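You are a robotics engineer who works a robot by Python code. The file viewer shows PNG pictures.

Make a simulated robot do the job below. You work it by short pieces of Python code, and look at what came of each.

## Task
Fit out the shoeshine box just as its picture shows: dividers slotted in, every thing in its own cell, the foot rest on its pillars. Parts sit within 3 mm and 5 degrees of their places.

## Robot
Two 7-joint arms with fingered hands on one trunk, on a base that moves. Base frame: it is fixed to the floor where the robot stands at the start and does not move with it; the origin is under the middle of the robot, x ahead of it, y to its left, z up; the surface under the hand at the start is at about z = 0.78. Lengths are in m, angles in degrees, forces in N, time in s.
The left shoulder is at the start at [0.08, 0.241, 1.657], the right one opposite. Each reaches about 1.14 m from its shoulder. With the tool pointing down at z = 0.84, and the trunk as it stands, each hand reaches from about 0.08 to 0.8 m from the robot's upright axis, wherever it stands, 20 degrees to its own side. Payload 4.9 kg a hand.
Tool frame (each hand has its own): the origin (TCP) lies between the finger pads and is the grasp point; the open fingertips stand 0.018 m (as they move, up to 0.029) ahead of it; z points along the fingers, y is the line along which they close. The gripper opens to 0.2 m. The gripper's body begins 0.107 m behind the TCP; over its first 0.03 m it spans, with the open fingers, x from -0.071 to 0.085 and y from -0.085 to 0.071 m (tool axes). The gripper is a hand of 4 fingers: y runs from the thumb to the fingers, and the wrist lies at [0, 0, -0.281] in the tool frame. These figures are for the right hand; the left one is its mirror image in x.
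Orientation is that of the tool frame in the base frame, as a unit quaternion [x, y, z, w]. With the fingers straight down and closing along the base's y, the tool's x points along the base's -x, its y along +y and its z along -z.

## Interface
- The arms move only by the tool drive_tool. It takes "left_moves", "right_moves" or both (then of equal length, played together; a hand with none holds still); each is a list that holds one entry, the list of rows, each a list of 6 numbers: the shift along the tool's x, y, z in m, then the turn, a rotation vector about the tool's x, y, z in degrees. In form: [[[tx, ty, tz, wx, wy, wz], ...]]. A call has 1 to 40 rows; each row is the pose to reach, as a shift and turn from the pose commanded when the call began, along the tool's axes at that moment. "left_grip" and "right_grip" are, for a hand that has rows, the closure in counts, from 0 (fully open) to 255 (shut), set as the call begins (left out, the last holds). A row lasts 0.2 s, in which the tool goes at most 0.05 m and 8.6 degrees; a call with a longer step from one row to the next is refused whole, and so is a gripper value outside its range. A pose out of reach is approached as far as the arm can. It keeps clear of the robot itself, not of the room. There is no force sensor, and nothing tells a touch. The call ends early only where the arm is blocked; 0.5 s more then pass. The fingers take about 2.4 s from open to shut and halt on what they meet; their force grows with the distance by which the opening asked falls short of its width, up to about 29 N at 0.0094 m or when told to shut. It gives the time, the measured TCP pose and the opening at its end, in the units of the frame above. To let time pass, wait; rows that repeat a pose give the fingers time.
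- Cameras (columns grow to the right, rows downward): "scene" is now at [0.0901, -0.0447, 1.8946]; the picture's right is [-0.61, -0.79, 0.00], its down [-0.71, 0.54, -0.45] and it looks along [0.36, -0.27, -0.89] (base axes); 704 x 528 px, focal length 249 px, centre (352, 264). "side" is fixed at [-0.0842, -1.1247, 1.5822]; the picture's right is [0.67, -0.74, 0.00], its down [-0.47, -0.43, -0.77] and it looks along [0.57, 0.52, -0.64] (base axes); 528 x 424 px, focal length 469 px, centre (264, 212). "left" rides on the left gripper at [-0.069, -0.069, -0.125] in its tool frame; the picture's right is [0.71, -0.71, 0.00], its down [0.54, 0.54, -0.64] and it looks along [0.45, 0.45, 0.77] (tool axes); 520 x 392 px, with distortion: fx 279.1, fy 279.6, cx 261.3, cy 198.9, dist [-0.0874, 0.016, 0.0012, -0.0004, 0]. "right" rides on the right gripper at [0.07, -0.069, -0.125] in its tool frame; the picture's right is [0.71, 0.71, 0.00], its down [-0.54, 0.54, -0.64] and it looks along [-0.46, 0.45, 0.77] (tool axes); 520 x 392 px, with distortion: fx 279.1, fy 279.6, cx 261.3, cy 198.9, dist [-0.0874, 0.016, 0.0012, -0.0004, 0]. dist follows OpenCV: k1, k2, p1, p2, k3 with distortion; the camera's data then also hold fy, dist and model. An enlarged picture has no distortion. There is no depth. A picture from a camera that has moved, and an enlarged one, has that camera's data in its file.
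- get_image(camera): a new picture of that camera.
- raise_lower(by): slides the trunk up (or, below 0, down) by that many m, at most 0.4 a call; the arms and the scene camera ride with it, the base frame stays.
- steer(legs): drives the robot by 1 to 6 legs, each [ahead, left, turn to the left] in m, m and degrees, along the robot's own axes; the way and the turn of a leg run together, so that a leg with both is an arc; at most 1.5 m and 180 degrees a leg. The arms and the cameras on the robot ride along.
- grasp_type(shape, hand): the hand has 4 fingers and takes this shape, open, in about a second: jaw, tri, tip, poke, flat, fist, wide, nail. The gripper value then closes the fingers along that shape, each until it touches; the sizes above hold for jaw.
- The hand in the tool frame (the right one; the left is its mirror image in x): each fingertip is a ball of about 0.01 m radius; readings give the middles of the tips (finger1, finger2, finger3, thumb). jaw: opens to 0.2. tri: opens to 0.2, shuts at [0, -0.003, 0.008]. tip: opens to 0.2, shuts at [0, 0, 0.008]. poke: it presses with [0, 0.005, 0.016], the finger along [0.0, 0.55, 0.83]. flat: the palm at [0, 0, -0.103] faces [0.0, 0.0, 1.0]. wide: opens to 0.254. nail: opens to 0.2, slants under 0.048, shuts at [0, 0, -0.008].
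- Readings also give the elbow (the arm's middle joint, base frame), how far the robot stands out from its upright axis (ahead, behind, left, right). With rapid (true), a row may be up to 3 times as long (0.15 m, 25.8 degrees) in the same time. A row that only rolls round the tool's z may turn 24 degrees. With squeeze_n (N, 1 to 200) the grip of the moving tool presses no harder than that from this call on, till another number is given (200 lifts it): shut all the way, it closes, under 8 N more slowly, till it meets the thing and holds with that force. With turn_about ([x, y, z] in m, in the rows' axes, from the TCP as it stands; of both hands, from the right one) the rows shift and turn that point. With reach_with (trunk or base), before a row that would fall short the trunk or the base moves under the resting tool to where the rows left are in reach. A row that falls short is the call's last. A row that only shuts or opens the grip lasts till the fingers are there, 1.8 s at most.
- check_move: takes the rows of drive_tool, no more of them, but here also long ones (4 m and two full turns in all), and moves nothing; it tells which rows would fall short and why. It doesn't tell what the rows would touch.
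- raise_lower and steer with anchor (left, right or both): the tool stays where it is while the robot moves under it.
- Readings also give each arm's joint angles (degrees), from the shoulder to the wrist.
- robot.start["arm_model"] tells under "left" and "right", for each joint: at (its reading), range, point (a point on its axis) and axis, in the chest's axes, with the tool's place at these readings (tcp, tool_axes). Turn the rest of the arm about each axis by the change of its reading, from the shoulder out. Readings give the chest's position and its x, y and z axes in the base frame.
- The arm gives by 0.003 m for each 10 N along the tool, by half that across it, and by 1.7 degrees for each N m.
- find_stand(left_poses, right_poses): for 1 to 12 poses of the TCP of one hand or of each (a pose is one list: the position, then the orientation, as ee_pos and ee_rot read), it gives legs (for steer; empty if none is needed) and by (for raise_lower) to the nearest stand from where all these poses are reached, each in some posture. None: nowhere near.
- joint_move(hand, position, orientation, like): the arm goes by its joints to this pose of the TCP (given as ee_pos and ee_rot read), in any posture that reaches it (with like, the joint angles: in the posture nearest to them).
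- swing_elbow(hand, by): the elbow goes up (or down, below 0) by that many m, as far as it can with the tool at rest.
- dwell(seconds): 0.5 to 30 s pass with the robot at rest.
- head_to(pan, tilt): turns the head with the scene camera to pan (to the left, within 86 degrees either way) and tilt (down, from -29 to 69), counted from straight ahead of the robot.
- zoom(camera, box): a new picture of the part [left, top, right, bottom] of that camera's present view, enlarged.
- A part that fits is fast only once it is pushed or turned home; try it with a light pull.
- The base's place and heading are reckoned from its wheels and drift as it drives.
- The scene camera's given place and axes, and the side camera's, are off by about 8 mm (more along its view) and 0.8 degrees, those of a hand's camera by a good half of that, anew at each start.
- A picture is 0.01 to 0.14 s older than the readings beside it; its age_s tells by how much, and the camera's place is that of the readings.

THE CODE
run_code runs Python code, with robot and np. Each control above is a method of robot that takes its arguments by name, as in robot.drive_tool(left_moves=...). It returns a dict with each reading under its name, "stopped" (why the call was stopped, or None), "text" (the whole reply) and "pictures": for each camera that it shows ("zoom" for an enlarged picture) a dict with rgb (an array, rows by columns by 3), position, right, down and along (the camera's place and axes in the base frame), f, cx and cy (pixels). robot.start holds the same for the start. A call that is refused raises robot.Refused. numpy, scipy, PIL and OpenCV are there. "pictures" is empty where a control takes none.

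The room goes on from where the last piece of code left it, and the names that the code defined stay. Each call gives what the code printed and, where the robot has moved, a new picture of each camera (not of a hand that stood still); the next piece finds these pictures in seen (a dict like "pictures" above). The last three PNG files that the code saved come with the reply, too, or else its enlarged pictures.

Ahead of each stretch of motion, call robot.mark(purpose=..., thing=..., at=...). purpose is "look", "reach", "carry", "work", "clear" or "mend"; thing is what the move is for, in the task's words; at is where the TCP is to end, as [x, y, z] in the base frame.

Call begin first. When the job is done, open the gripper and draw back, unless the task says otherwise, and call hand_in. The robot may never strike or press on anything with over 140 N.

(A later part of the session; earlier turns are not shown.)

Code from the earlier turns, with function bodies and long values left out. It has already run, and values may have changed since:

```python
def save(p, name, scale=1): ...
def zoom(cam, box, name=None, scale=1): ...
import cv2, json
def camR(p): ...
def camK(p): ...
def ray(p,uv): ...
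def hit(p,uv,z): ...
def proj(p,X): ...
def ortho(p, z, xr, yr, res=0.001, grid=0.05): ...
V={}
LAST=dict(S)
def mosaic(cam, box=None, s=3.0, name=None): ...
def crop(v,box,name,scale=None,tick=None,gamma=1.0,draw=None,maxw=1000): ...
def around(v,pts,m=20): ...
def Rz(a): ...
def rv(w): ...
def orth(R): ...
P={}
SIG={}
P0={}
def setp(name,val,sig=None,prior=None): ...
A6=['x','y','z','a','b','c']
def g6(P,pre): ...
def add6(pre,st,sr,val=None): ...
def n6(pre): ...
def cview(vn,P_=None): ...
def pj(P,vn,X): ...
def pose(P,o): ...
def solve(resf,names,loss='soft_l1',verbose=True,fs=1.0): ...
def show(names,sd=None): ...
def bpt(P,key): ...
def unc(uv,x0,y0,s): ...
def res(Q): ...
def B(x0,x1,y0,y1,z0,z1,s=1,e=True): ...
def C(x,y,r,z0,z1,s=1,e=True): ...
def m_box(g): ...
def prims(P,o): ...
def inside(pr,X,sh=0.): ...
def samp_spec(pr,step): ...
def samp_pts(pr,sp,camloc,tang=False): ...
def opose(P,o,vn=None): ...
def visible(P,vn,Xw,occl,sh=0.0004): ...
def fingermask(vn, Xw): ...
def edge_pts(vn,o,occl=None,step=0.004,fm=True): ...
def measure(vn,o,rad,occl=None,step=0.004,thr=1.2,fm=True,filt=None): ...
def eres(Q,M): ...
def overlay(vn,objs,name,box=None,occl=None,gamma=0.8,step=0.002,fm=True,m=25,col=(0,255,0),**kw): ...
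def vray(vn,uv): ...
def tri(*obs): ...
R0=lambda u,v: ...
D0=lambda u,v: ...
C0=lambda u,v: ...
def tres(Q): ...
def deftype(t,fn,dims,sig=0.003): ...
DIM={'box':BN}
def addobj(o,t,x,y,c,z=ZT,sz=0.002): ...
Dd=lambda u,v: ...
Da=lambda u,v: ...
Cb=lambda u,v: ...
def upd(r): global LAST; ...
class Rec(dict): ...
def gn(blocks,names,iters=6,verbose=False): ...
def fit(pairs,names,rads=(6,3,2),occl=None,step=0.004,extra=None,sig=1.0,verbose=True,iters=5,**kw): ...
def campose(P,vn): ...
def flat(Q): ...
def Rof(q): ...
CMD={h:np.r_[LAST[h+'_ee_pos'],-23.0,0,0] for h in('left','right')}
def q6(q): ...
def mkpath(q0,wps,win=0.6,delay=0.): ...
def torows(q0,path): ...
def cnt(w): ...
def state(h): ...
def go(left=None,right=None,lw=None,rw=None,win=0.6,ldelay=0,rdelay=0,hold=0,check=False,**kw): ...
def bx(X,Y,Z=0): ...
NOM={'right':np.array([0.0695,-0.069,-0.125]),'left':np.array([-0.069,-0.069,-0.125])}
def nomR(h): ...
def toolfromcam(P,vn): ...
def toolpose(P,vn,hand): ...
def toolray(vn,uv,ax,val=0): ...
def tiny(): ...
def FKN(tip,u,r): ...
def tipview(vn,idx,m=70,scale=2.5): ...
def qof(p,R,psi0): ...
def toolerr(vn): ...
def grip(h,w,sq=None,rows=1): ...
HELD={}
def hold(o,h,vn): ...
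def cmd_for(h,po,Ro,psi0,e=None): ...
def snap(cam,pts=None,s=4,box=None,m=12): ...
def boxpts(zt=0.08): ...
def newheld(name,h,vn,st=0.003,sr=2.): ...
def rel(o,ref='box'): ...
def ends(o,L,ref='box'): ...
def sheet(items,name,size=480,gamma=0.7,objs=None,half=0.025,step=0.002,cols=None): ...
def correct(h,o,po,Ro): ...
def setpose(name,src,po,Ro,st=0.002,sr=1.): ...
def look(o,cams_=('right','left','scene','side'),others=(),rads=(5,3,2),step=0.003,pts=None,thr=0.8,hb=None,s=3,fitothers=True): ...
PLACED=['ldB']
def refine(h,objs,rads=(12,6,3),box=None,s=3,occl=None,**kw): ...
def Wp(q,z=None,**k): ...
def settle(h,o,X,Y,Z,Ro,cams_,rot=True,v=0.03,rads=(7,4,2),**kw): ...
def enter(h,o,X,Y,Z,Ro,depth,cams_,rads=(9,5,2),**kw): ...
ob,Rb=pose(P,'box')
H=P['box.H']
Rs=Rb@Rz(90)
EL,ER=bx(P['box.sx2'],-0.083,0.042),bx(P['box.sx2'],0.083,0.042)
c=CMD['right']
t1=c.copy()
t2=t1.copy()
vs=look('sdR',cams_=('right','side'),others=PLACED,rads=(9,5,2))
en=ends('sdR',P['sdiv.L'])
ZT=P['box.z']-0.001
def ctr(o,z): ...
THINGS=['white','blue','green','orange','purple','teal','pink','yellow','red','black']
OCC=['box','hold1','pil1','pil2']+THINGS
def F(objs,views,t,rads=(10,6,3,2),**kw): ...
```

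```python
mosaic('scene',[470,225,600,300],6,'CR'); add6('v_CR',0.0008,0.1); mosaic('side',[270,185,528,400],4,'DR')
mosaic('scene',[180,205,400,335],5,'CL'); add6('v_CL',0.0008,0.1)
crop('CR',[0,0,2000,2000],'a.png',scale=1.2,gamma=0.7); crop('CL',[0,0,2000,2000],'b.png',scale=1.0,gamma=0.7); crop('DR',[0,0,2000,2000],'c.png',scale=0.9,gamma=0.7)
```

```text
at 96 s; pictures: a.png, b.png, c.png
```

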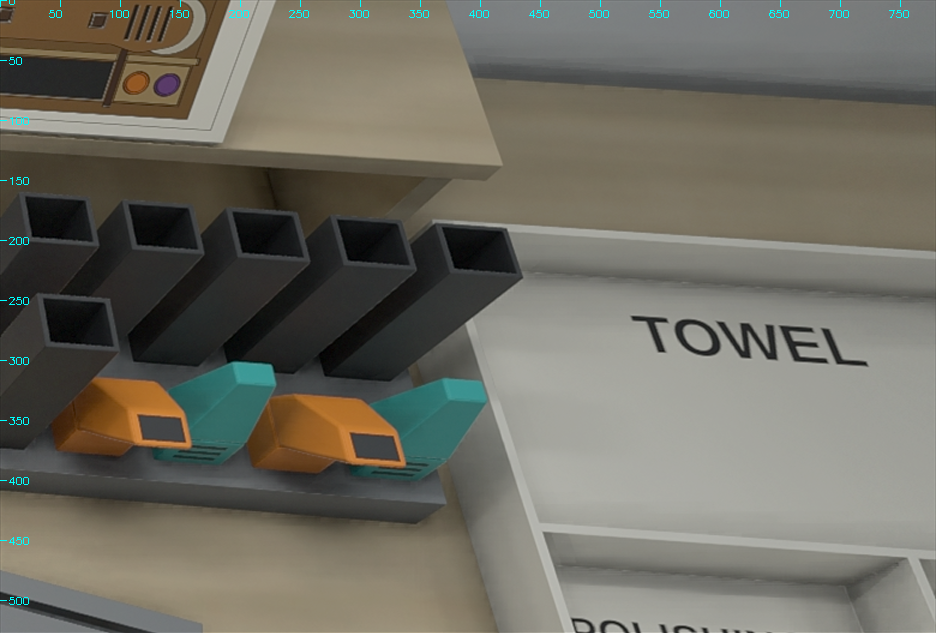

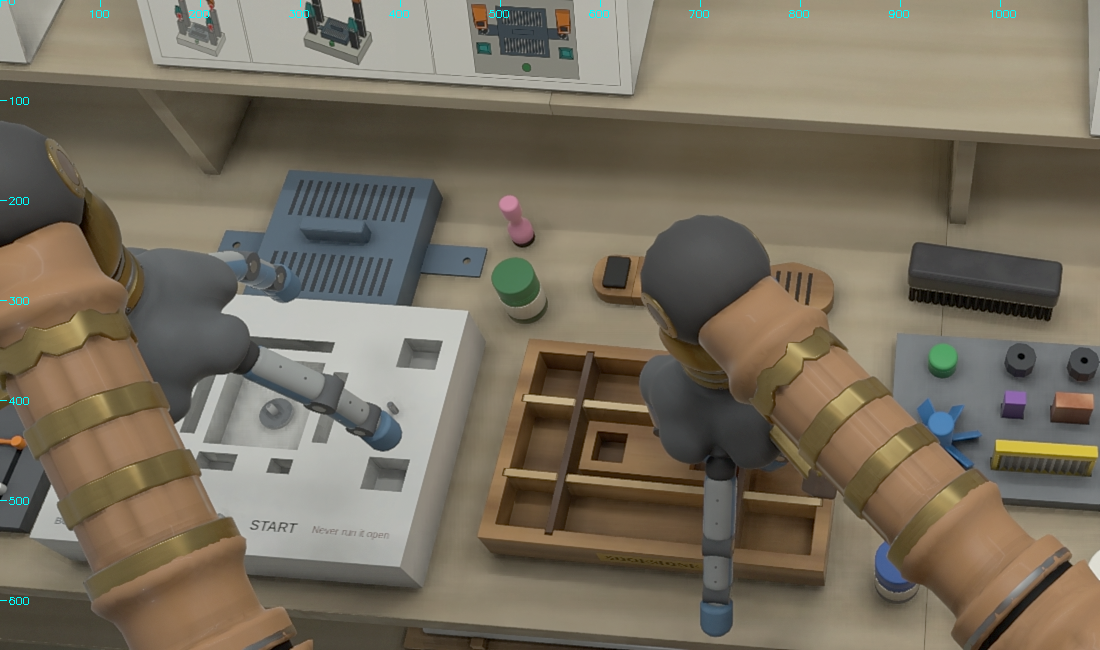

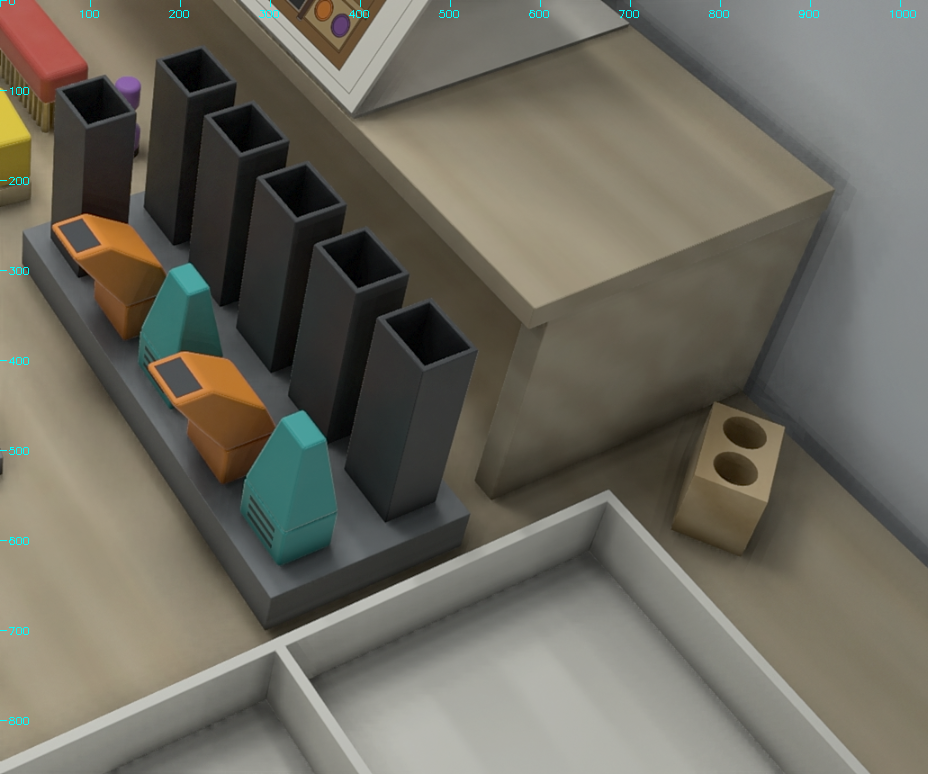

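```python
ob,Rb=pose(P,'box')
tb=lambda X:((np.array(X)-ob)@Rb*1000).round(1)
CR=lambda u,v:('CR',unc((u,v),0,0,1.2)); CL=lambda u,v:('CL',np.array([u,v],float)); DR=lambda u,v:('DR',unc((u,v),0,0,0.9))
C2=lambda u,v:('C2',np.array([u,v])/(1300/V['C2']['rgb'].shape[1] if False else min(1300/min(1400,V['C2']['rgb'].shape[1]),0.85*1300/min(700,V['C2']['rgb'].shape[0]))))
s0=962/770; D0b=lambda u,v:('D0',unc((u,v),280,170,s0))
T={'shelfFRtop':[CR(502,165),DR(533,307)],'bin':[CR(433,220),DR(608,491)],'binmid':[CR(541,527),DR(281,648)],'tube5FR':[CR(522,278),DR(425,368)],'tube0FR':[CR(118,347),DR(87,126)],'tube0BL':[CR(37,294),DR(105,76)],'tube1BL':[CR(20,194),DR(203,47)],
 'tealtop':[CR(464,389),DR(300,421)],'trayFR':[CR(445,505),DR(269,599)],
 'dryBR':[CL(470,311),D0b(203,55)],'coverBR':[CL(434,180),('D0',unc((135,33),450,100,1.6))],'coverFR':[CL(404,305)],
 'fan':[C2(698,338),D0b(292,380)],'gbut':[C2(701,256),R0(525,816)],'yfin':[C2(767,361),D0b(295,437)],'red1':[C2(955,302),D0b(478,534)]}
for k,o_ in T.items():
    if len(o_)>1: X,e=tri(*o_); print(k,tb(X),round(e*1000,1))
H_=lambda o_,z:tb(hit(cview(o_[0]),o_[1],ob[2]+z))
print('shelf BR',H_(DR(833,188),0.168),'panel foot',H_(DR(494,498),0),H_(DR(748,395),0),'wall',H_(DR(927,567),0),H_(CR(936,104),0),H_(CR(475,78),0))
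print('shelf front',H_(CL(0,70),0.168),H_(CL(1099,137),0.168),'supp',H_(CL(957,222),0),H_(CL(212,173),0))
print('dryer',H_(CL(484,345),0),H_(CL(420,587),0),H_(CL(404,569),0.05),H_(CL(470,311),0.05),H_(CL(32,538),0.05))
print('cover',H_(CL(434,180),0.035),H_(CL(290,171),0.035),H_(CL(404,305),0.035))
print('gray tray',[H_(C2(*u),0.015) for u in[(645,228),(1044,252),(1056,450),(632,422)]])
print('rest',[H_(C2(*u),0.016) for u in[(345,158),(455,166),(268,150),(566,175),(515,140),(512,206),(400,135),(398,186)]])
for o in THINGS+['hold1','hold2','pil1','pil2']: print(o,rel(o)[0].round(1),round(rel(o)[1][0],1))
```

```text
shelfFRtop [906.1 274.5 167.6] 0.1
bin [951.4 319.9  47.4] 0.0
binmid [961.  108.4  47.6] 0.4
tube5FR [908.8 209.  153.9] 1.1
tube0FR [677.4 140.  154.1] 0.3
tube0BL [639.3 171.3 152.2] 0.1
tube1BL [639.1 238.6 152.1] 0.2
tealtop [887.4 156.  116.1] 0.5
trayFR [924.  127.2  27.3] 0.0
dryBR [-191.   102.3   59.2] 0.7
coverBR [-236.2  204.   107.8] 0.0
fan [224.4  38.9  58.3] 0.3
gbut [222.7 113.4  31.5] 0.2
yfin [271.6  27.   53.9] 1.2
red1 [397.   85.5  54.4] 1.1
shelf BR [901.9 477.9 167.8] panel foot [905.2 291.3  -0.2] [906.1 478.1  -0.2] wall [1039.6  480.1   -0.2] [1359.6  488.    -0.2] [1047.1  479.4   -0.2]
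shelf front [-613.4  240.6  168.1] [336.3 263.2 167.9] supp [227.4 276.1  -0. ] [-509.4  260.1    0.1]
dryer [-193.9   99.8    0. ] [-190.7 -125.1    0. ] [-187.8 -125.    50. ] [-195.   107.7   50. ] [-491.3 -130.1   50.1]
cover [-271.4  251.1   35.1] [-411.3  247.6   35.1] [-261.7  115.5   35. ]
gray tray [array([180.7, 140.7,  15. ]), array([469.2, 149.7,  14.9]), array([471.3,  -0.3,  14.9]), array([184.9,  -8.9,  15. ])]
rest [array([-47.8, 176.8,  16. ]), array([ 35.2, 178.1,  16. ]), array([-106.6,  178. ,   16. ]), array([118.5, 178.6,  16. ]), array([ 76.9, 205. ,  16. ]), array([ 81.9, 148.7,  16. ]), array([-10.1, 200.8,  16. ]), array([ -4.3, 157. ,  16. ])]
white [375.5 -77.3   0.7] 123.2
blue [199.5 -80.1  -1.5] 117.4
green [-164.7  144.3   -1.6] 108.2
orange [ 263.2 -107.5   -0.7] 117.7
purple [555.2 236.8  -0.6] 109.0
teal [893.1 -45.5  -1.2] 107.9
pink [-185.5  217.4   -1.1] 116.8
yellow [542.5 140.2  -2.5] -3.7
red [447.5 210.5  -0.8] 1.1
black [254.3 199.9  -1.5] -4.1
hold1 [472.3 -53.   -2.1] 20.0
hold2 [960.5 402.4  -1.6] 127.4
pil1 [263.6 -56.8  -1. ] 7.4
pil2 [524.2  76.   -0.3] 25.0
at 96 s; pictures: none, as the robot has not moved
```

```python
def toolcam(P,h):
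    d=g6(P,'cam_'+h); Rn=nomR(h); return NOM[h]+Rn@d[:3],Rn@rv(d[3:])
def tproj(P,vn,X):
    o,R=toolcam(P,V[vn]['cam']); c=(np.atleast_2d(X)-o)@R; v=V[vn]; return np.c_[c[:,0]/c[:,2]*v['f']+v['cx'],c[:,1]/c[:,2]*v['f']+v['cy']]
feat=[[-0.107,0,0.012],[0,0.107,0.012],[-0.104,-0.006,-0.02],[0.006,0.104,-0.02],[-0.092,-0.006,-0.056],[0.006,0.092,-0.056],[0.104,-0.011,-0.0207],[0.011,-0.104,-0.0207],[0.0914,-0.012,-0.058],[0.012,-0.0914,-0.058]]
def gimg(v):
    a=cv2.GaussianBlur(np.sqrt(v['rgb'].astype(np.float32)+4),(0,0),1.2); g=np.sqrt((cv2.Sobel(a,-1,1,0)**2+cv2.Sobel(a,-1,0,1)**2).sum(2)); return np.minimum(g,3)
gR,gL=gimg(V['R0']),gimg(V['L0']); mo=[]
for X in feat:
    X=np.array(X); u=tproj(P,'R0',X)[0]; Xm=X*[-1,1,1]; w=tproj(P,'L0',Xm)[0]; m=55 if X[2]>0 or abs(X[0])+abs(X[1])>0 else 50
    t=cv2.getRectSubPix(gR,(2*m+1,2*m+1),tuple(map(float,u)))[:,::-1].copy(); im=cv2.getRectSubPix(gL,(2*m+81,2*m+81),tuple(map(float,w)))
    s=cv2.matchTemplate(im,t,cv2.TM_CCOEFF_NORMED); _,mx,_,loc=cv2.minMaxLoc(s); d=np.array(loc)-40; print(X,d,round(mx,2))
    if mx>0.4: mo.append((Xm,w+d))
nm=['cam_left.'+k for k in 'xyz']; old=g6(P,'cam_left').copy()
sd=gn([(lambda Q:np.concatenate([(tproj(Q,'L0',X)[0]-uv)/1.5 for X,uv in mo]),2.)],nm); show(nm,sd); print(old*1000)
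print([ (tproj(P,'L0',X)[0]-uv).round(1) for X,uv in mo])
newl=g6(P,'cam_left').copy()
tiny()
```

```text
[-0.107  0.     0.012] [-2  1] 0.42
[0.    0.107 0.012] [-2  2] 0.28
[-0.104 -0.006 -0.02 ] [-4  2] 0.53
[ 0.006  0.104 -0.02 ] [-1  1] 0.58
[-0.092 -0.006 -0.056] [-6 -1] 0.53
[ 0.006  0.092 -0.056] [0 0] 0.41
[ 0.104  -0.011  -0.0207] [-2  6] 0.66
[ 0.011  -0.104  -0.0207] [-9  7] 0.82
[ 0.0914 -0.012  -0.058 ] [-8  4] 0.61
[ 0.012  -0.0914 -0.058 ] [-8  3] 0.77
cam_left.x=-2.38(0.08) cam_left.y=-1.89(0.08) cam_left.z=-5.87(0.11)
[ -2.953   -1.6126  -5.4524 228.3988 271.7932 -68.8367]
[array([-0.7, -0.3]), array([ 0.8, -1.4]), array([-0.8, -0.4]), array([2. , 1.4]), array([-2.1,  0.4]), array([-0.6, -1.6]), array([ 1.5, -2.6]), array([4.9, 0.7]), array([-2.4,  1.7])]
at 96 s; pictures: z.png
```

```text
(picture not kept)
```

```python
for k in 'xyz': P0['cam_left.'+k]=P['cam_left.'+k]; SIG['cam_left.'+k]=0.0005
def sdbox(X,lo,hi):
    c=(lo+hi)/2; q=np.abs(X-c)-(hi-lo)/2; return np.linalg.norm(np.maximum(q,0),axis=1)+np.minimum(q.max(1),0)
def sdcyl(X,x,y,r,z0,z1):
    q=np.c_[np.hypot(X[:,0]-x,X[:,1]-y)-r,np.abs(X[:,2]-(z0+z1)/2)-(z1-z0)/2]; return np.linalg.norm(np.maximum(q,0),axis=1)+np.minimum(q.max(1),0)
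ENV=dict(table=(-1500,1500,-135,500,-50,-1),shelf=(-1100,912,254,480,155,169),panel=(899,912,270,480,0,156),supp1=(226,240,270,480,0,156),supp2=(-512,-496,270,480,0,156),wall=(-1500,2000,457,600,0,1500),
 bin=(953,1400,-130,298,0,48),tube0=(642,682,123,160,0,155),tubes=(643,914,188,227,0,155),ttray=(625,928,105,240,0,28),nozz=(700,905,108,160,0,117),
 dryer=(-500,-186,-122,107,0,60),cover=(-410,-255,115,258,0,37),gtray=(183,474,-13,140,0,16),fanb=(185,268,-5,78,0,38),fan=(214,236,23,45,0,59),yfin=(268,360,10,28,0,55),redf=(385,450,15,82,0,56),small=(210,365,45,125,0,42),rack=(660,830,-100,75,0,13))
Renv=Rz(1.28)   # bench axes within the box frame
CARDS=[(300,795),(-640,-115)]
NOW={o:o for o in THINGS+['hold1','hold2','pil1','pil2']}
for o in PLACED: NOW[o]=o
deftype('rest',lambda g:[B(-0.040,0.052,-g('W')/2,g('W')/2,0,g('h'),1,True),B(-0.100,0.125,-0.012,0.012,0,g('h')-0.0005,1,False),B(-0.088,0.05,-g('W')/2+0.0005,g('W')/2-0.0005,0,g('h')-0.0005,1,False),B(0.055,0.11,-0.027,0.027,0,g('h')-0.0005,1,False)]+[B(s*g('d')-g('hs')/2,s*g('d')+g('hs')/2,-g('hs')/2,g('hs')/2,0,g('h'),-1) for s in(-1,1)],dict(W=44,h=16,d=42,hs=14.5))
pr_=bx(-0.0063,0.1775); addobj('rest','rest',pr_[0],pr_[1],P['box.c']+0.9,ZT,0.001); NOW['rest']='rest'
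def clear(Xw,rad,skip=(),now=None):
    now=NOW if now is None else now
    ob,Rb=pose(P,'box'); Xb=(Xw-ob)@Rb; Xe=Xb@Renv; out={}
    for k,b in ENV.items():
        if k not in skip: b=np.array(b)/1000; out[k]=(sdbox(Xe,b[0::2],b[1::2])-rad).min()
    for i,(a,b) in enumerate(CARDS):
        Xc=(Xe-[0,0.258,0.169])@rv([-24,0,0]); out['card%d'%i]=(sdbox(Xc,np.array([a/1000,0,0]),np.array([b/1000,0.01,0.42]))-rad).min()
    if 'box' not in skip:
        L,W,t=0.141,0.091,0.012
        out['box']=min((sdbox(Xb,np.array(lo),np.array(hi))-rad).min() for lo,hi in[([-L,-W,0],[L,-W+t,0.042]),([-L,W-t,0],[L,W,0.042]),([-L,-W,0],[-L+t,W,0.042]),([L-t,-W,0],[L,W,0.042]),([-0.074,-0.022,0],[0.054,0.022,0.034]),([-L,-W,0],[L,W,0.008])])
    for k,o in now.items():
        if k in skip: continue
        p,R=pose(P,o); Xl=(Xw-p)@R
        if np.linalg.norm(Xl,axis=1).min()>0.3: continue
        out[k]=min(((sdbox(Xl,a,b) if kk=='b' else sdcyl(Xl,*a,*b))-rad).min() for kk,a,b,s,e in prims(P,o) if s>0)
    return out
def handpts(h,shape,rx,ry,spare=(0.146,0.13,0.116)):
    X=[];Rr=[]
    def chain(ch,rs):
        for a,b,ra,rb in zip(ch[:-1],ch[1:],rs[:-1],rs[1:]):
            for t in np.linspace(0,1,7): X.append(a+(b-a)*t); Rr.append(ra+(rb-ra)*t)
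    for u,r in[((1,0),rx),((-1,0),rx),((0,1),ry),((0,-1),ry)]:
        u=np.array(u,float); base=np.r_[u*0.048,-0.11]
        if shape=='tip' and u[0]!=0:
            for s in spare: chain([np.r_[u*s,np.interp(s,[0.116,0.13,0.146],[0.0065,-0.001,-0.013])],base],[0.0105,0.0145])
        else:
            tip=np.r_[u*r,0.008]; chain([tip]+FKN(tip,u,r)+[base],[0.010,0.012,0.0135,0.0135])
        for z in(-0.13,-0.145): X.append(np.r_[u*0.046,z]); Rr.append(0.025)
    s=1 if h=='right' else -1
    for p,r in[((0,0,-0.15),0.05),((0,0,-0.19),0.04),((0,0,-0.23),0.04),((0,0,-0.281),0.055),((s*0.073,-0.072,-0.132),0.019),((s*0.055,-0.055,-0.15),0.018),((s*0.07,-0.07,-0.165),0.008)]: X.append(np.array(p,float)); Rr.append(r)
    return np.array(X),np.array(Rr)
def hclear(h,q,shape,rx,ry,skip=(),now=None,n=3,**k):
    X,r=handpts(h,shape,rx,ry,**k); o=clear(q[:3]+X@Rof(q).T,r,skip,now); return sorted([(round(v*1000,1),k) for k,v in o.items()])[:n]
CELL=dict(blue=(-0.1082,0.0582),green=(-0.1082,-0.0582),yellow=(-0.1082,0),red=(-0.010,0.0582),black=(-0.010,-0.0582),hold1=(0.0982,0.0582),hold2=(0.0982,-0.0582),white=(0.0982,0))
BC=P['box.c']
def Q(p,psi,tx=0,ty=0):   # tilts given about the box's X and Y axes
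    t=Rz(BC)@[tx,ty,0]; return np.r_[p,psi,t[0],t[1]]
def at(o,z): return np.r_[P[o+'.x'],P[o+'.y'],ZT+z]
for o,h,z,r in[('green','left',0.060,0.037),('blue','left',0.060,0.037),('pink','left',0.061,0.026),('purple','right',0.061,0.026)]:
    for psi in range(-210,-119,15):
        print(o,psi,[ (tx,hclear(h,Q(at(o,z),psi,tx),'jaw',r,r,[o],n=1)[0]) for tx in ((0,) if o in('green','blue') else (0,8,14,20))])
for o,h in[('red','right'),('black','left')]:
    print(o,[(tx,hclear(h,Q(at(o,0.052),P[o+'.c']-45,tx),'jaw',0.046,0.046,[o],n=2)) for tx in(0,4,8)])
for o in('hold1',): print(o,hclear('right',Q(at(o,0.052),P[o+'.c']),'jaw',0.047,0.047,[o]))
print('yellow',[hclear('right',Q(at('yellow',0.058),P['yellow.c']+a),'tip',0,r,['yellow'],spare=(0.146,0.138)) for a,r in((0,0.037),(90,0.047))])
print('white',[(a,hclear('right',Q(at('white',0.056),a),'tip',0,0.046,['white'],spare=(0.146,0.138),n=1)) for a in range(-180,0,20)])
tiny()
```

```text
green -210 [(0, (np.float64(8.0), 'dryer'))]
green -195 [(0, (np.float64(11.1), 'pink'))]
green -180 [(0, (np.float64(11.4), 'pink'))]
green -165 [(0, (np.float64(2.9), 'dryer'))]
green -150 [(0, (np.float64(-4.2), 'dryer'))]
green -135 [(0, (np.float64(-2.7), 'dryer'))]
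green -120 [(0, (np.float64(8.0), 'dryer'))]
blue -210 [(0, (np.float64(2.5), 'pil1'))]
blue -195 [(0, (np.float64(-12.4), 'pil1'))]
blue -180 [(0, (np.float64(-15.9), 'pil1'))]
blue -165 [(0, (np.float64(-8.2), 'pil1'))]
blue -150 [(0, (np.float64(7.4), 'pil1'))]
blue -135 [(0, (np.float64(4.7), 'orange'))]
blue -120 [(0, (np.float64(2.5), 'pil1'))]
pink -210 [(0, (np.float64(-24.8), 'card1')), (8, (np.float64(-16.6), 'shelf')), (14, (np.float64(-10.2), 'shelf')), (20, (np.float64(-4.9), 'shelf'))]
pink -195 [(0, (np.float64(-24.8), 'card1')), (8, (np.float64(-16.6), 'shelf')), (14, (np.float64(-10.2), 'shelf')), (20, (np.float64(-4.8), 'shelf'))]
pink -180 [(0, (np.float64(-21.9), 'card1')), (8, (np.float64(-13.2), 'shelf')), (14, (np.float64(-6.7), 'shelf')), (20, (np.float64(-1.1), 'shelf'))]
pink -165 [(0, (np.float64(-17.8), 'shelf')), (8, (np.float64(-9.6), 'shelf')), (14, (np.float64(-0.6), 'shelf')), (20, (np.float64(5.6), 'green'))]
pink -150 [(0, (np.float64(-17.8), 'shelf')), (8, (np.float64(-9.8), 'shelf')), (14, (np.float64(-0.9), 'shelf')), (20, (np.float64(5.9), 'shelf'))]
pink -135 [(0, (np.float64(-22.0), 'card1')), (8, (np.float64(-13.2), 'shelf')), (14, (np.float64(-6.7), 'shelf')), (20, (np.float64(-1.2), 'shelf'))]
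pink -120 [(0, (np.float64(-24.8), 'card1')), (8, (np.float64(-16.6), 'shelf')), (14, (np.float64(-10.2), 'shelf')), (20, (np.float64(-4.9), 'shelf'))]
purple -210 [(0, (np.float64(-27.4), 'card0')), (8, (np.float64(-17.4), 'shelf')), (14, (np.float64(-15.8), 'card0')), (20, (np.float64(-7.3), 'shelf'))]
purple -195 [(0, (np.float64(-27.4), 'card0')), (8, (np.float64(-17.4), 'shelf')), (14, (np.float64(-12.9), 'shelf')), (20, (np.float64(-7.2), 'shelf'))]
purple -180 [(0, (np.float64(-24.5), 'card0')), (8, (np.float64(-15.9), 'shelf')), (14, (np.float64(-9.5), 'shelf')), (20, (np.float64(-3.5), 'shelf'))]
purple -165 [(0, (np.float64(-19.0), 'card0')), (8, (np.float64(-11.6), 'shelf')), (14, (np.float64(-2.8), 'shelf')), (20, (np.float64(2.9), 'red'))]
purple -150 [(0, (np.float64(-19.1), 'card0')), (8, (np.float64(-11.8), 'shelf')), (14, (np.float64(-2.9), 'shelf')), (20, (np.float64(3.4), 'shelf'))]
purple -135 [(0, (np.float64(-24.6), 'card0')), (8, (np.float64(-16.0), 'shelf')), (14, (np.float64(-9.5), 'shelf')), (20, (np.float64(-3.7), 'shelf'))]
purple -120 [(0, (np.float64(-27.4), 'card0')), (8, (np.float64(-17.4), 'shelf')), (14, (np.float64(-13.0), 'shelf')), (20, (np.float64(-7.3), 'shelf'))]
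red [(0, [(np.float64(-0.9), 'shelf'), (np.float64(2.6), 'card0')]), (4, [(np.float64(8.1), 'shelf'), (np.float64(11.8), 'card0')]), (8, [(np.float64(15.0), 'shelf'), (np.float64(17.0), 'yellow')])]
black [(0, [(np.float64(2.2), 'shelf'), (np.float64(10.9), 'supp1')]), (4, [(np.float64(11.4), 'shelf'), (np.float64(14.1), 'supp1')]), (8, [(np.float64(17.6), 'shelf'), (np.float64(17.6), 'supp1')])]
hold1 [(np.float64(6.5), 'white'), (np.float64(14.1), 'redf'), (np.float64(17.6), 'gtray')]
yellow [[(np.float64(-11.5), 'pil2'), (np.float64(-9.1), 'tube0'), (np.float64(-1.4), 'nozz')], [(np.float64(11.3), 'tube0'), (np.float64(11.9), 'pil2'), (np.float64(16.9), 'purple')]]
white [(-180, [(np.float64(4.8), 'yfin')]), (-160, [(np.float64(-3.5), 'yfin')]), (-140, [(np.float64(1.5), 'pil1')]), (-120, [(np.float64(-12.5), 'pil1')]), (-100, [(np.float64(2.9), 'orange')]), (-80, [(np.float64(18.7), 'hold1')]), (-60, [(np.float64(-1.0), 'redf')]), (-40, [(np.float64(-4.6), 'redf')]), (-20, [(np.float64(8.1), 'redf')])]
at 96 s; pictures: z.png
```

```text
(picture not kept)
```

```python
def pathclear(h,wps,shape,rx,ry,skip=(),win=0.6,q0=None,held=None,**k):
    path=mkpath(CMD[h] if q0 is None else q0,wps,win); best={}
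    X,r=handpts(h,shape,rx,ry,**k)
    if held is not None: X=np.r_[X,held[0]]; r=np.r_[r,held[1]]
    dense=np.r_[path[:1],np.concatenate([np.linspace(a,b,4)[1:] for a,b in zip(path[:-1],path[1:])])] if len(path)>1 else path
    for i,q in enumerate(dense):
        for kk,v in clear(q[:3]+X@Rof(q).T,r,skip).items():
            if v<best.get(kk,(9,))[0]: best[kk]=(v,i//3)
    return len(path),sorted([(round(float(v[0])*1000,1),kk,v[1]) for kk,v in best.items()])[:4]
def locate(h,o,rads=(14,8,4,3),others=(),s=3,box=None,step=0.002,round_=False,**kw):
    """fit thing o (standing on the bench) in a new picture of hand h; gives the tool's error against its command"""
    vn=snap(h,box=box or [110,30,410,260],s=s)
    for k,sg in zip(A6,(0.002,0.002,0.0005,0.01,0.01,2.)): P0[o+'.'+k]=P[o+'.'+k]; SIG[o+'.'+k]=sg
    old=g6(P,o).copy()
    fit([(vn,x) for x in [o]+list(others)],n6('v_'+vn)+n6(o)[:(3 if round_ else 6)],rads=rads,occl=list(NOW.values())+['box'],step=step,**kw)
    e=toolerr(vn); print(vn,'moved',((g6(P,o)-old)*[1000,1000,1000,1,1,1]).round(1),'tool err',(e*[1000,1000,1000,1,1,1]).round(2)); return vn,e
print(hclear('right',Q(bx(-0.1082,0,0.066),BC+180),'tip',0,0.045,['yellow'],spare=(0.146,0.138)))
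gy=Q(at('yellow',0.057),P['yellow.c']+90); c=CMD['right']; hov=Wp(gy,gy[2]+0.03)
Rw=[(Wp(c,0.88),0.12),(np.r_[0.60,-0.14,0.95,c[3],0,0],0.2),(Wp(gy,0.95)+[0.0,0.04,0,0,0,0],0.22),(Wp(gy,0.91),0.15),(hov,0.1)]
print(pathclear('right',Rw,'tip',0,0.046,spare=(0.146,)))
tiny()
```

```text
[(np.float64(2.5), 'dryer'), (np.float64(8.1), 'ldB'), (np.float64(8.6), 'ldF')]
(21, [(-15.8, 'shelf', 15), (-10.0, 'card0', 14), (4.8, 'box', 0), (11.7, 'tube0', 18)])
at 96 s; pictures: z.png
```

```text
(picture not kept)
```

```python
def off(q,X=0,Y=0,Z=0,psi=0):
    q=q6(q).copy(); q[:3]+=Rz(BC)@np.array([X,Y,Z])/1000; q[3]+=psi; return q
hov=off(gy,0,0,24)
for a,y in[(25,-12),(30,-8),(35,-5),(20,-20)]:
    Rw=[(Wp(c,0.88),0.12),(np.r_[0.60,-0.14,0.955,c[3],0,0],0.2),(off(gy,-50,y-10,118,a),0.22),(off(gy,0,y,95,a),0.15),(off(gy,0,y/2,50,a*0.8),0.1),(hov,0.08)]
    print(a,y,pathclear('right',Rw,'tip',0,0.046,spare=(0.146,),skip=['box','sdR']))
tiny()
```

```text
25 -12 (23, [(-10.8, 'shelf', 16), (-3.2, 'card0', 15), (11.4, 'tube0', 20), (16.0, 'yellow', 22)])
30 -8 (23, [(-10.3, 'shelf', 15), (-2.7, 'card0', 15), (11.4, 'tube0', 20), (16.0, 'yellow', 22)])
35 -5 (24, [(-7.6, 'shelf', 16), (0.1, 'card0', 15), (11.4, 'tube0', 21), (16.0, 'yellow', 23)])
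20 -20 (22, [(-7.8, 'shelf', 15), (0.2, 'card0', 15), (11.5, 'tube0', 19), (16.0, 'yellow', 21)])
at 96 s; pictures: z.png
```

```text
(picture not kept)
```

```python
for a,y,x in[(45,-12,0),(50,-10,0),(35,-28,5),(-45,-12,-10),(40,-22,0)]:
    Rw=[(Wp(c,0.88),0.12),(np.r_[0.60,-0.14,0.955,c[3],0,0],0.2),(off(gy,-60,y-15,118,a),0.22),(off(gy,x,y,100,a),0.15),(off(gy,x,y,52,a*0.9),0.1),(hov,0.08)]
    print(a,y,pathclear('right',Rw,'tip',0,0.046,spare=(0.146,),skip=['box','sdR']))
tiny()
```

```text
45 -12 (26, [(11.4, 'tube0', 23), (12.3, 'pil2', 18), (13.8, 'shelf', 17), (16.0, 'yellow', 25)])
50 -10 (26, [(10.1, 'pil2', 18), (11.4, 'tube0', 23), (15.1, 'shelf', 21), (16.0, 'yellow', 25)])
35 -28 (25, [(5.7, 'pil2', 18), (10.3, 'tube0', 21), (16.0, 'yellow', 24), (16.3, 'shelf', 17)])
-45 -12 (25, [(-9.7, 'tubes', 16), (11.7, 'tube0', 24), (16.0, 'yellow', 24), (18.1, 'shelf', 21)])
40 -22 (25, [(7.6, 'pil2', 18), (11.5, 'tube0', 22), (16.0, 'yellow', 24), (16.4, 'shelf', 16)])
at 96 s; pictures: z.png
```

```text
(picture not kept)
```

```python
a,y,x=45,-12,0
Rw=[(Wp(c,0.88),0.12),(np.r_[0.60,-0.14,0.955,c[3],0,0],0.2),(off(gy,-60,y-15,118,a),0.22),(off(gy,x,y,100,a),0.15),(off(gy,x,y,52,a*0.9),0.1),(hov,0.08)]
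robot.mark(purpose='reach',thing='yellow sponge',at=[float(v) for v in gy[:3]])
eR=np.array([-0.0015,0.0008,0.0008,0,0,0]); Rw=[(q-eR*(i>1),v) for i,(q,v) in enumerate(Rw)]
r=go(right=Rw,rw=0.072)
vn,e=locate('right','yellow',others=['pil2'])
overlay(vn,['yellow','pil2'],'a.png',occl=list(NOW.values()),maxw=700)
```

```text
right t 101.4 cmd [  0.5598  -0.5533   0.8613 -27.5913   0.       0.    ] err mm [0.3 1.7 0.6] deg [ 0.11 -0.03 -0.18] w 0.0734 j [9.7, 12.7, 0.7, 83.7, 0.1, -96.3, -95.6]
R63/yellow:163,0.56 R63/pil2:224,0.38
R63 moved [-0.5 -0.1  0.4 -0.   0.  -0.5] tool err [-0.12  0.84  0.24  0.23  0.18  0.12]
at 101 s; pictures: scene, right, side, a.png
```

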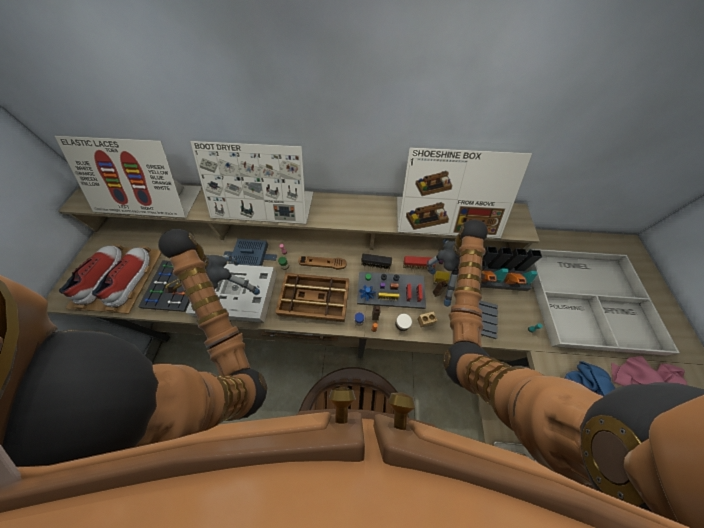

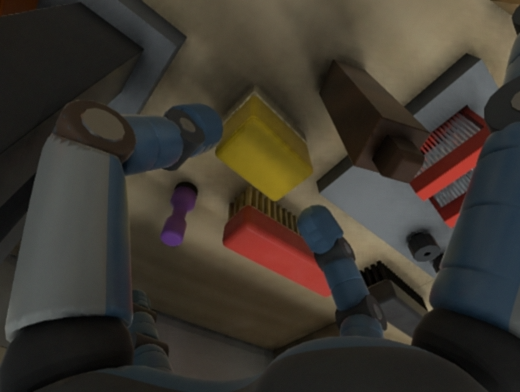

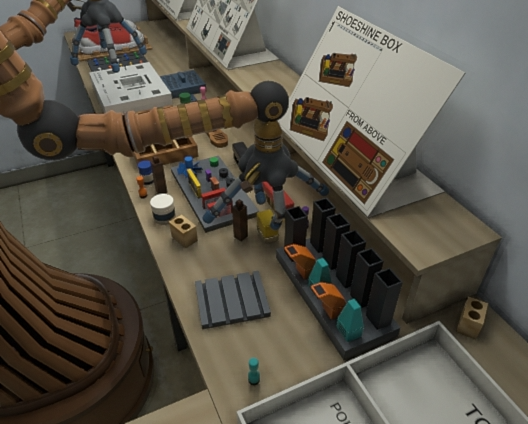

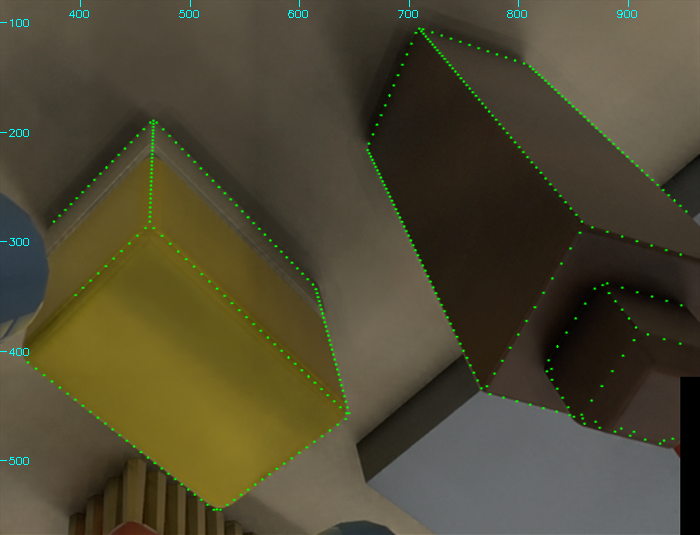

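```python
def heldpts(h):
    o,t,Rr=HELD[h]; X=[]
    for k,a,b,s,e in prims(P,o):
        if s<0: continue
        if k=='b': X+=[[x,y,z] for x in np.linspace(a[0],b[0],5) for y in np.linspace(a[1],b[1],3) for z in np.linspace(a[2],b[2],3)]
        else: X+=[[a[0]+a[2]*np.cos(w),a[1]+a[2]*np.sin(w),z] for w in np.arange(0,6.28,0.524) for z in b]
    X=t+np.array(X)@Rr.T; return X,np.zeros(len(X))
def hold_at(o,h,e):
    q=CMD[h]+e; R=Rof(q); po,Ro=pose(P,o); HELD[h]=(o,(po-q[:3])@R,R.T@Ro); NOW.pop(o,None)
e[4:]=0; gy=Q(at('yellow',0.056),P['yellow.c']+90)
r=go(right=[(gy-e,0.05)],win=0.4)
hold_at('yellow','right',e)
grip('right',0,8)
eb=np.array([-0.003,0.0003,0.001,0,0,0])
def placeq(h,o,X,Y,Z,yaw,psi0,e):
    q=cmd_for(h,bx(X,Y,Z),Rz(yaw),psi0,e); return q
tq=placeq('right','yellow',*CELL['yellow'],H+0.006,BC+90,66,eb); print(tq)
Rw=[(off(gy,0,0,22),0.08),(off(gy,0,-6,55,38),0.1),(off(gy,-3,-8,112,50),0.12),(off(gy,-70,-30,135,60),0.2),(off(tq,60,0,62,-3),0.22),(off(tq,0,0,35),0.15),(tq,0.08)]
print(pathclear('right',Rw,'tip',0,0.039,spare=(0.146,0.135),held=heldpts('right'),skip=['table']))
tiny()
```

```text
right t 102.6 cmd [  0.5579  -0.5535   0.8369 -28.2774   0.       0.    ] err mm [0.  0.8 1.4] deg [0.25 0.06 0.15] w 0.0734 j [9.8, 12.6, 0.7, 80.5, 0.0, -93.2, -95.4]
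grip t 104.3 0.0561 [[0.1336, -0.0009, -0.0025], [-0.0001, 0.0366, 0.007], [-0.1319, 0.0004, -0.0028], [0.0004, -0.0357, 0.008]]
[ 0.6966  0.0989  0.8856 66.11   -0.0002  0.0013]
(30, [(4.9, 'box', 29), (4.9, 'ldB', 29), (6.3, 'sdL', 29), (6.5, 'pil2', 8)])
at 104 s; pictures: scene, right, side, z.png
```

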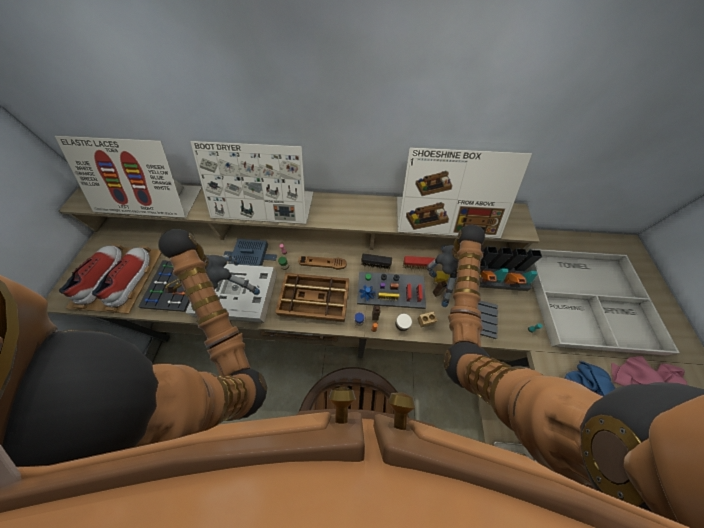

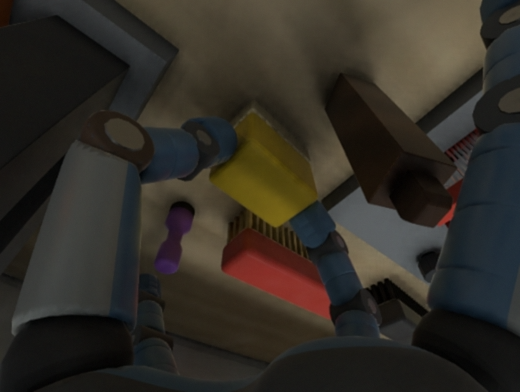

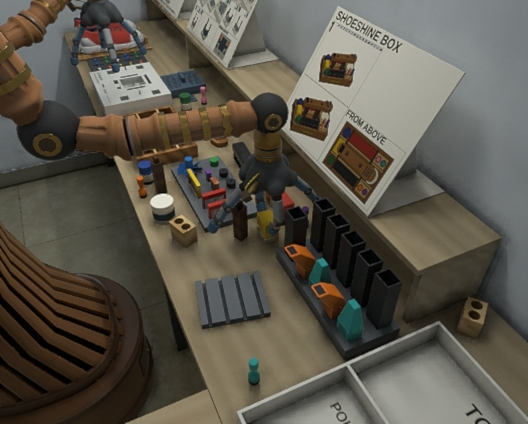

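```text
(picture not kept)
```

```python
r=upd(robot.dwell(seconds=1.0)); print(r['t'],r['right_width'],r['right_fingertips']); tiny()
```

```text
105.3 0.0561 [[0.1159, -0.0001, 0.0058], [-0.0001, 0.0366, 0.007], [-0.1161, 0.0005, 0.0072], [0.0004, -0.0357, 0.008]]
at 105 s; pictures: scene, side, z.png
```

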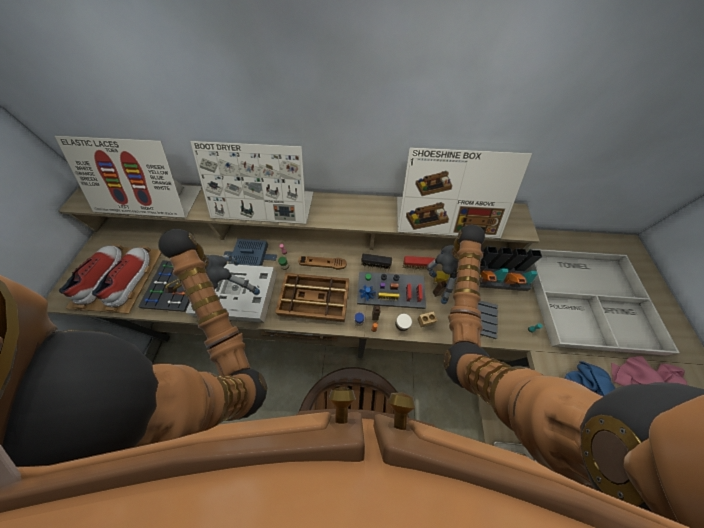

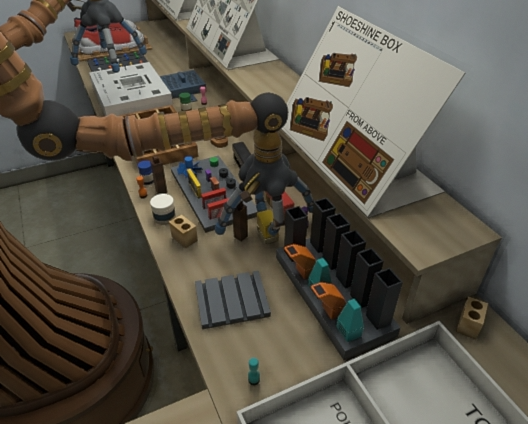

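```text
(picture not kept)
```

```python
c=CMD['right']; spot=bx(0.592,-0.055); spot[2]=c[2]+0.0003; sq=np.r_[spot,c[3]+45,0,0]
Rw=[(off(c,0,0,20),0.08),(off(c,6,-4,60,25),0.12),(off(c,15,-12,122,40),0.15),(off(sq,-5,50,122),0.2),(off(sq,0,0,50),0.2),(off(sq,0,0,15),0.1),(sq,0.04)]
print(pathclear('right',Rw,'tip',0,0.039,spare=(0.116,),held=heldpts('right'),skip=['table']))
for a in(0,30,60,90): print(a,hclear('right',off(sq,0,0,0,-a),'tip',0,0.05,['yellow'],spare=(0.146,0.116)),hclear('right',off(sq,0,0,0,a),'tip',0,0.05,['yellow'],spare=(0.146,0.116)))
cl=CMD['left']; gg=Q(at('green',0.060),-188)
Lw=[(off(gg,-25,-30,110,-3),0.2),(off(gg,0,0,70),0.15),(off(gg,0,0,24),0.1)]
print(pathclear('left',Lw,'jaw',0.037,0.037),pathclear('left',Lw[:1],'jaw',0.11,0.11))
tiny()
```

```text
(19, [(-0.4, 'purple', 0), (2.2, 'pil2', 0), (10.6, 'tube0', 4), (25.4, 'shelf', 6)])
0 [(np.float64(7.7), 'pil2'), (np.float64(35.8), 'rack'), (np.float64(38.0), 'table')] [(np.float64(7.7), 'pil2'), (np.float64(35.8), 'rack'), (np.float64(38.0), 'table')]
30 [(np.float64(16.0), 'pil2'), (np.float64(23.1), 'hold1'), (np.float64(29.4), 'rack')] [(np.float64(1.5), 'hold1'), (np.float64(23.6), 'redf'), (np.float64(25.9), 'gtray')]
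60 [(np.float64(30.7), 'hold1'), (np.float64(30.8), 'rack'), (np.float64(38.0), 'table')] [(np.float64(-5.3), 'hold1'), (np.float64(24.9), 'rack'), (np.float64(36.3), 'white')]
90 [(np.float64(24.9), 'rack'), (np.float64(38.0), 'table'), (np.float64(51.1), 'pil2')] [(np.float64(24.9), 'rack'), (np.float64(38.0), 'table'), (np.float64(51.1), 'pil2')]
(13, [(16.2, 'green', 12), (24.0, 'pink', 12), (25.0, 'dryer', 12), (27.9, 'shelf', 9)]) (9, [(17.8, 'shelf', 8), (22.5, 'card1', 8), (91.1, 'dryer', 8), (94.0, 'pink', 8)])
at 105 s; pictures: z.png
```

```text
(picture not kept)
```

```python
vn=snap('right',box=[110,120,300,300],s=4); o0=g6(P,'purple').copy(); SIG['purple.a']=SIG['purple.b']=2
fit([(vn,'purple'),(vn,'pil2'),(vn,'red')],n6('v_'+vn)+n6('purple')[:5],rads=(8,4,3),occl=list(NOW.values()),step=0.002); print('purple moved',(g6(P,'purple')-o0)*[1000,1000,1000,1,1,1])
for k,v in zip(A6,o0): P['purple.'+k]=v
SIG['purple.a']=SIG['purple.b']=0.01
spot=bx(0.600,-0.068); spot[2]=c[2]+0.0002; sq=np.r_[spot,c[3]+38,0,0]
Rw=[(off(c,0,0,24),0.08),(off(c,6,-4,62,22),0.12),(off(c,15,-12,122,36),0.15),(off(sq,-5,50,122),0.2),(off(sq,0,0,50),0.2),(off(sq,0,0,15),0.1),(sq,0.04)]
print(pathclear('right',Rw,'tip',0,0.039,spare=(0.116,),held=heldpts('right'),skip=['table']))
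eL=np.array([-0.003,0.0005,0.002,0,0,0])
Lw=[(off(gg,-25,-35,115,-3)-eL,0.15),(off(gg,0,0,70)-eL,0.1),(off(gg,0,0,22)-eL,0.08)]
robot.mark(purpose='carry',thing='yellow sponge',at=[float(v) for v in sq[:3]])
r=go(right=Rw,left=Lw,lw=0.054)
vn,eL=locate('left','green',round_=True,others=['box'])
overlay(vn,['green','box'],'a.png',occl=list(NOW.values()),maxw=700); print(LAST['left_fingertips'])
```

```text
R64/purple:47,0.33 R64/red:126,0.51
purple moved [-1.0578 -0.7328 -0.2611 -0.8476  0.5138  0.    ]
(19, [(-0.3, 'purple', 0), (2.2, 'pil2', 0), (10.1, 'tube0', 4), (23.4, 'shelf', 5)])
left t 108.6 cmd [   0.8514    0.092     0.8611 -188.        0.        0.    ] err mm [-28.4  41.9  90.3] deg [ 0.02  0.23 -2.91] w 0.0547 j [-106.2, -41.2, 90.1, 96.3, 41.4, -94.9, -57.8]
right t 108.6 cmd [ 0.3446 -0.5208  0.8371  9.7226  0.      0.    ] err mm [147.7 -31.8 123.1] deg [-0.02  0.23 -1.58] w 0.0561 j [16.1, 7.5, -1.8, 104.0, 0.2, -111.5, -135.4]
L65/green:136,0.43 L65/box:184,0.35
L65 moved [0.2 0.4 0.  0.  0.  0. ] tool err [-29.83  41.03  90.82  -2.93   0.08   0.26]
[[-0.0362, -0.0002, 0.0089], [0.0005, 0.0367, 0.0077], [0.0364, -0.0005, 0.008], [-0.001, -0.0363, 0.0082]]
at 109 s; pictures: scene, right, left, side, a.png
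```

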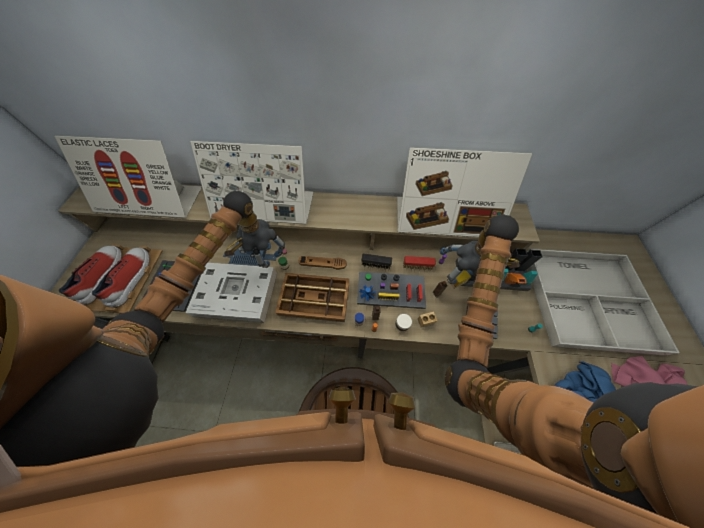

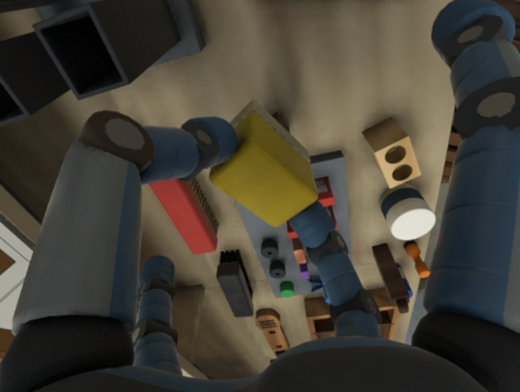

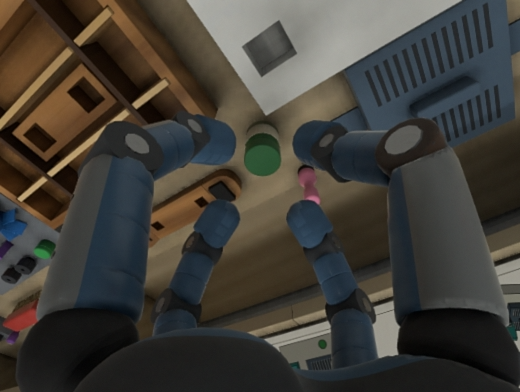

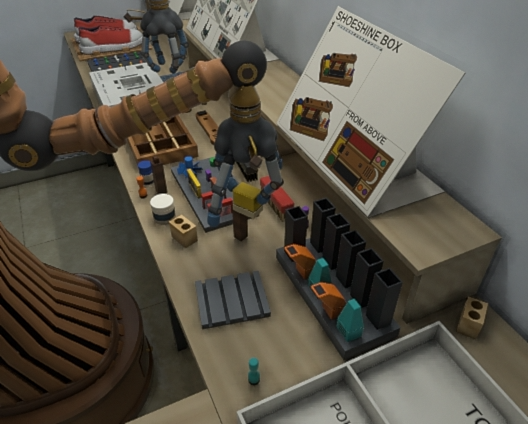

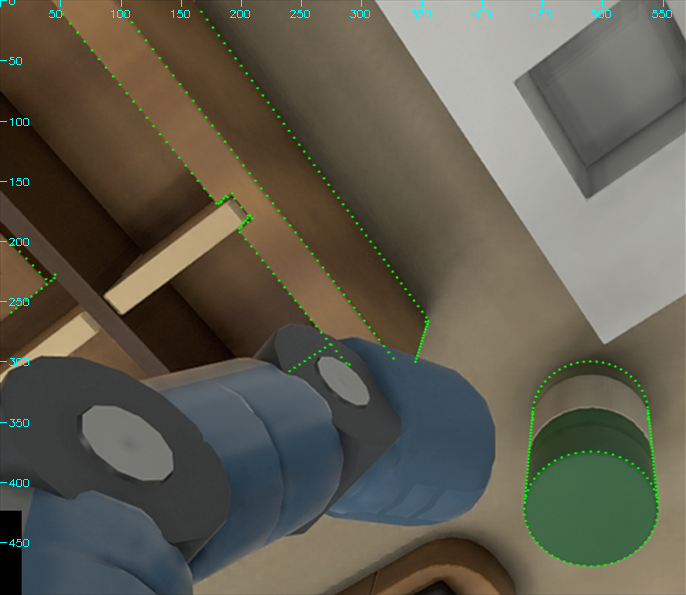

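```python
print(r['text']); tiny()
```

```text
t: 108.6
left_ee_pos: [0.823, 0.1339, 0.9514]
left_ee_rot: [0.995, -0.095, -0.002, 0.0]
left_width: 0.0547
left_shape: jaw
left_fingertips: [[-0.0362, -0.0002, 0.0089], [0.0005, 0.0367, 0.0077], [0.0364, -0.0005, 0.008], [-0.001, -0.0363, 0.0082]]
left_joint angles: [-106.2, -41.2, 90.1, 96.3, 41.4, -94.9, -57.8]
left_elbow: [0.4964, 0.3972, 1.2317]
left hand out of reach, approached as far as the arm can: row 9 (row 9: joint 1 at its end (1 is at the shoulder); short by 0.014 m and 1.0 degrees)
right_ee_pos: [0.4923, -0.5526, 0.9602]
right_ee_rot: [-0.071, 0.997, 0.0, -0.002]
right_width: 0.0561
right_shape: tip
right_fingertips: [[0.1159, -0.0001, 0.0058], [-0.0001, 0.0366, 0.007], [-0.1161, 0.0005, 0.0072], [0.0004, -0.0357, 0.008]]
right_joint angles: [16.1, 7.5, -1.8, 104.0, 0.2, -111.5, -135.4]
right_elbow: [0.1695, -0.3106, 1.1276]
left joints allow a turn about the tool's z of: [110.0, -230.0]
right joints allow a turn about the tool's z of: [310.0, -40.0]
trunk travel left (down, up): [-0.585, 0.255]
robot x, y, heading: [0.1155, 0.0051, -23.0]
stands out: [0.691, 0.3, 0.603, 0.489]
chest position: [0.1177, 0.0025, 1.5666]
chest axes: [[0.9211, -0.3894, -0.0035], [0.3894, 0.9211, -0.0008], [0.0035, -0.0006, 1.0]]
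head pan, tilt: [5.0, 60.0]
at 109 s; pictures: z.png
```

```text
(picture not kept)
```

```python
import re
robot.mark(purpose='reach',thing='green jar',at=[float(v) for v in gg[:3]])
r=upd(robot.swing_elbow(hand='left',by=-0.075)); print(r['left_joint angles'],r['left_elbow'],r['left_ee_pos'],r['right_ee_pos'])
t=robot.check_move(left_moves=[[[0.]*6]],right_moves=[[[0.]*6]])['text']; print(t)
pL=mkpath(cl,Lw); pR=mkpath(c,Rw); print(pL[7:10],pR[7:10]); tiny()
```

```text
[-106.2, -40.5, 90.8, 96.2, 40.8, -95.3, -58.4] [0.4949, 0.3965, 1.2305] [0.8226, 0.1342, 0.9514] [0.4924, -0.5527, 0.9604]
every row is in reach
left fingertips at the last pose, as now bent (base frame): [[0.789, 0.141, 0.941], [0.817, 0.098, 0.941], [0.86, 0.127, 0.941], [0.831, 0.17, 0.941]]
right fingertips at the last pose, as now bent (base frame): [[0.378, -0.569, 0.953], [0.488, -0.516, 0.952], [0.608, -0.536, 0.953], [0.498, -0.588, 0.951]]
[[   0.8215    0.1393    0.9518 -191.818     0.        0.    ]
 [   0.8331    0.1222    0.9427 -190.4505    0.        0.    ]
 [   0.8413    0.109     0.9298 -189.3848    0.        0.    ]] [[ 0.523  -0.5582  0.9502  5.9613  0.      0.    ]
 [ 0.4933 -0.554   0.9583  8.2201  0.      0.    ]
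 [ 0.455  -0.5474  0.959   8.8784  0.      0.    ]]
at 109 s; pictures: scene, side, z.png
```

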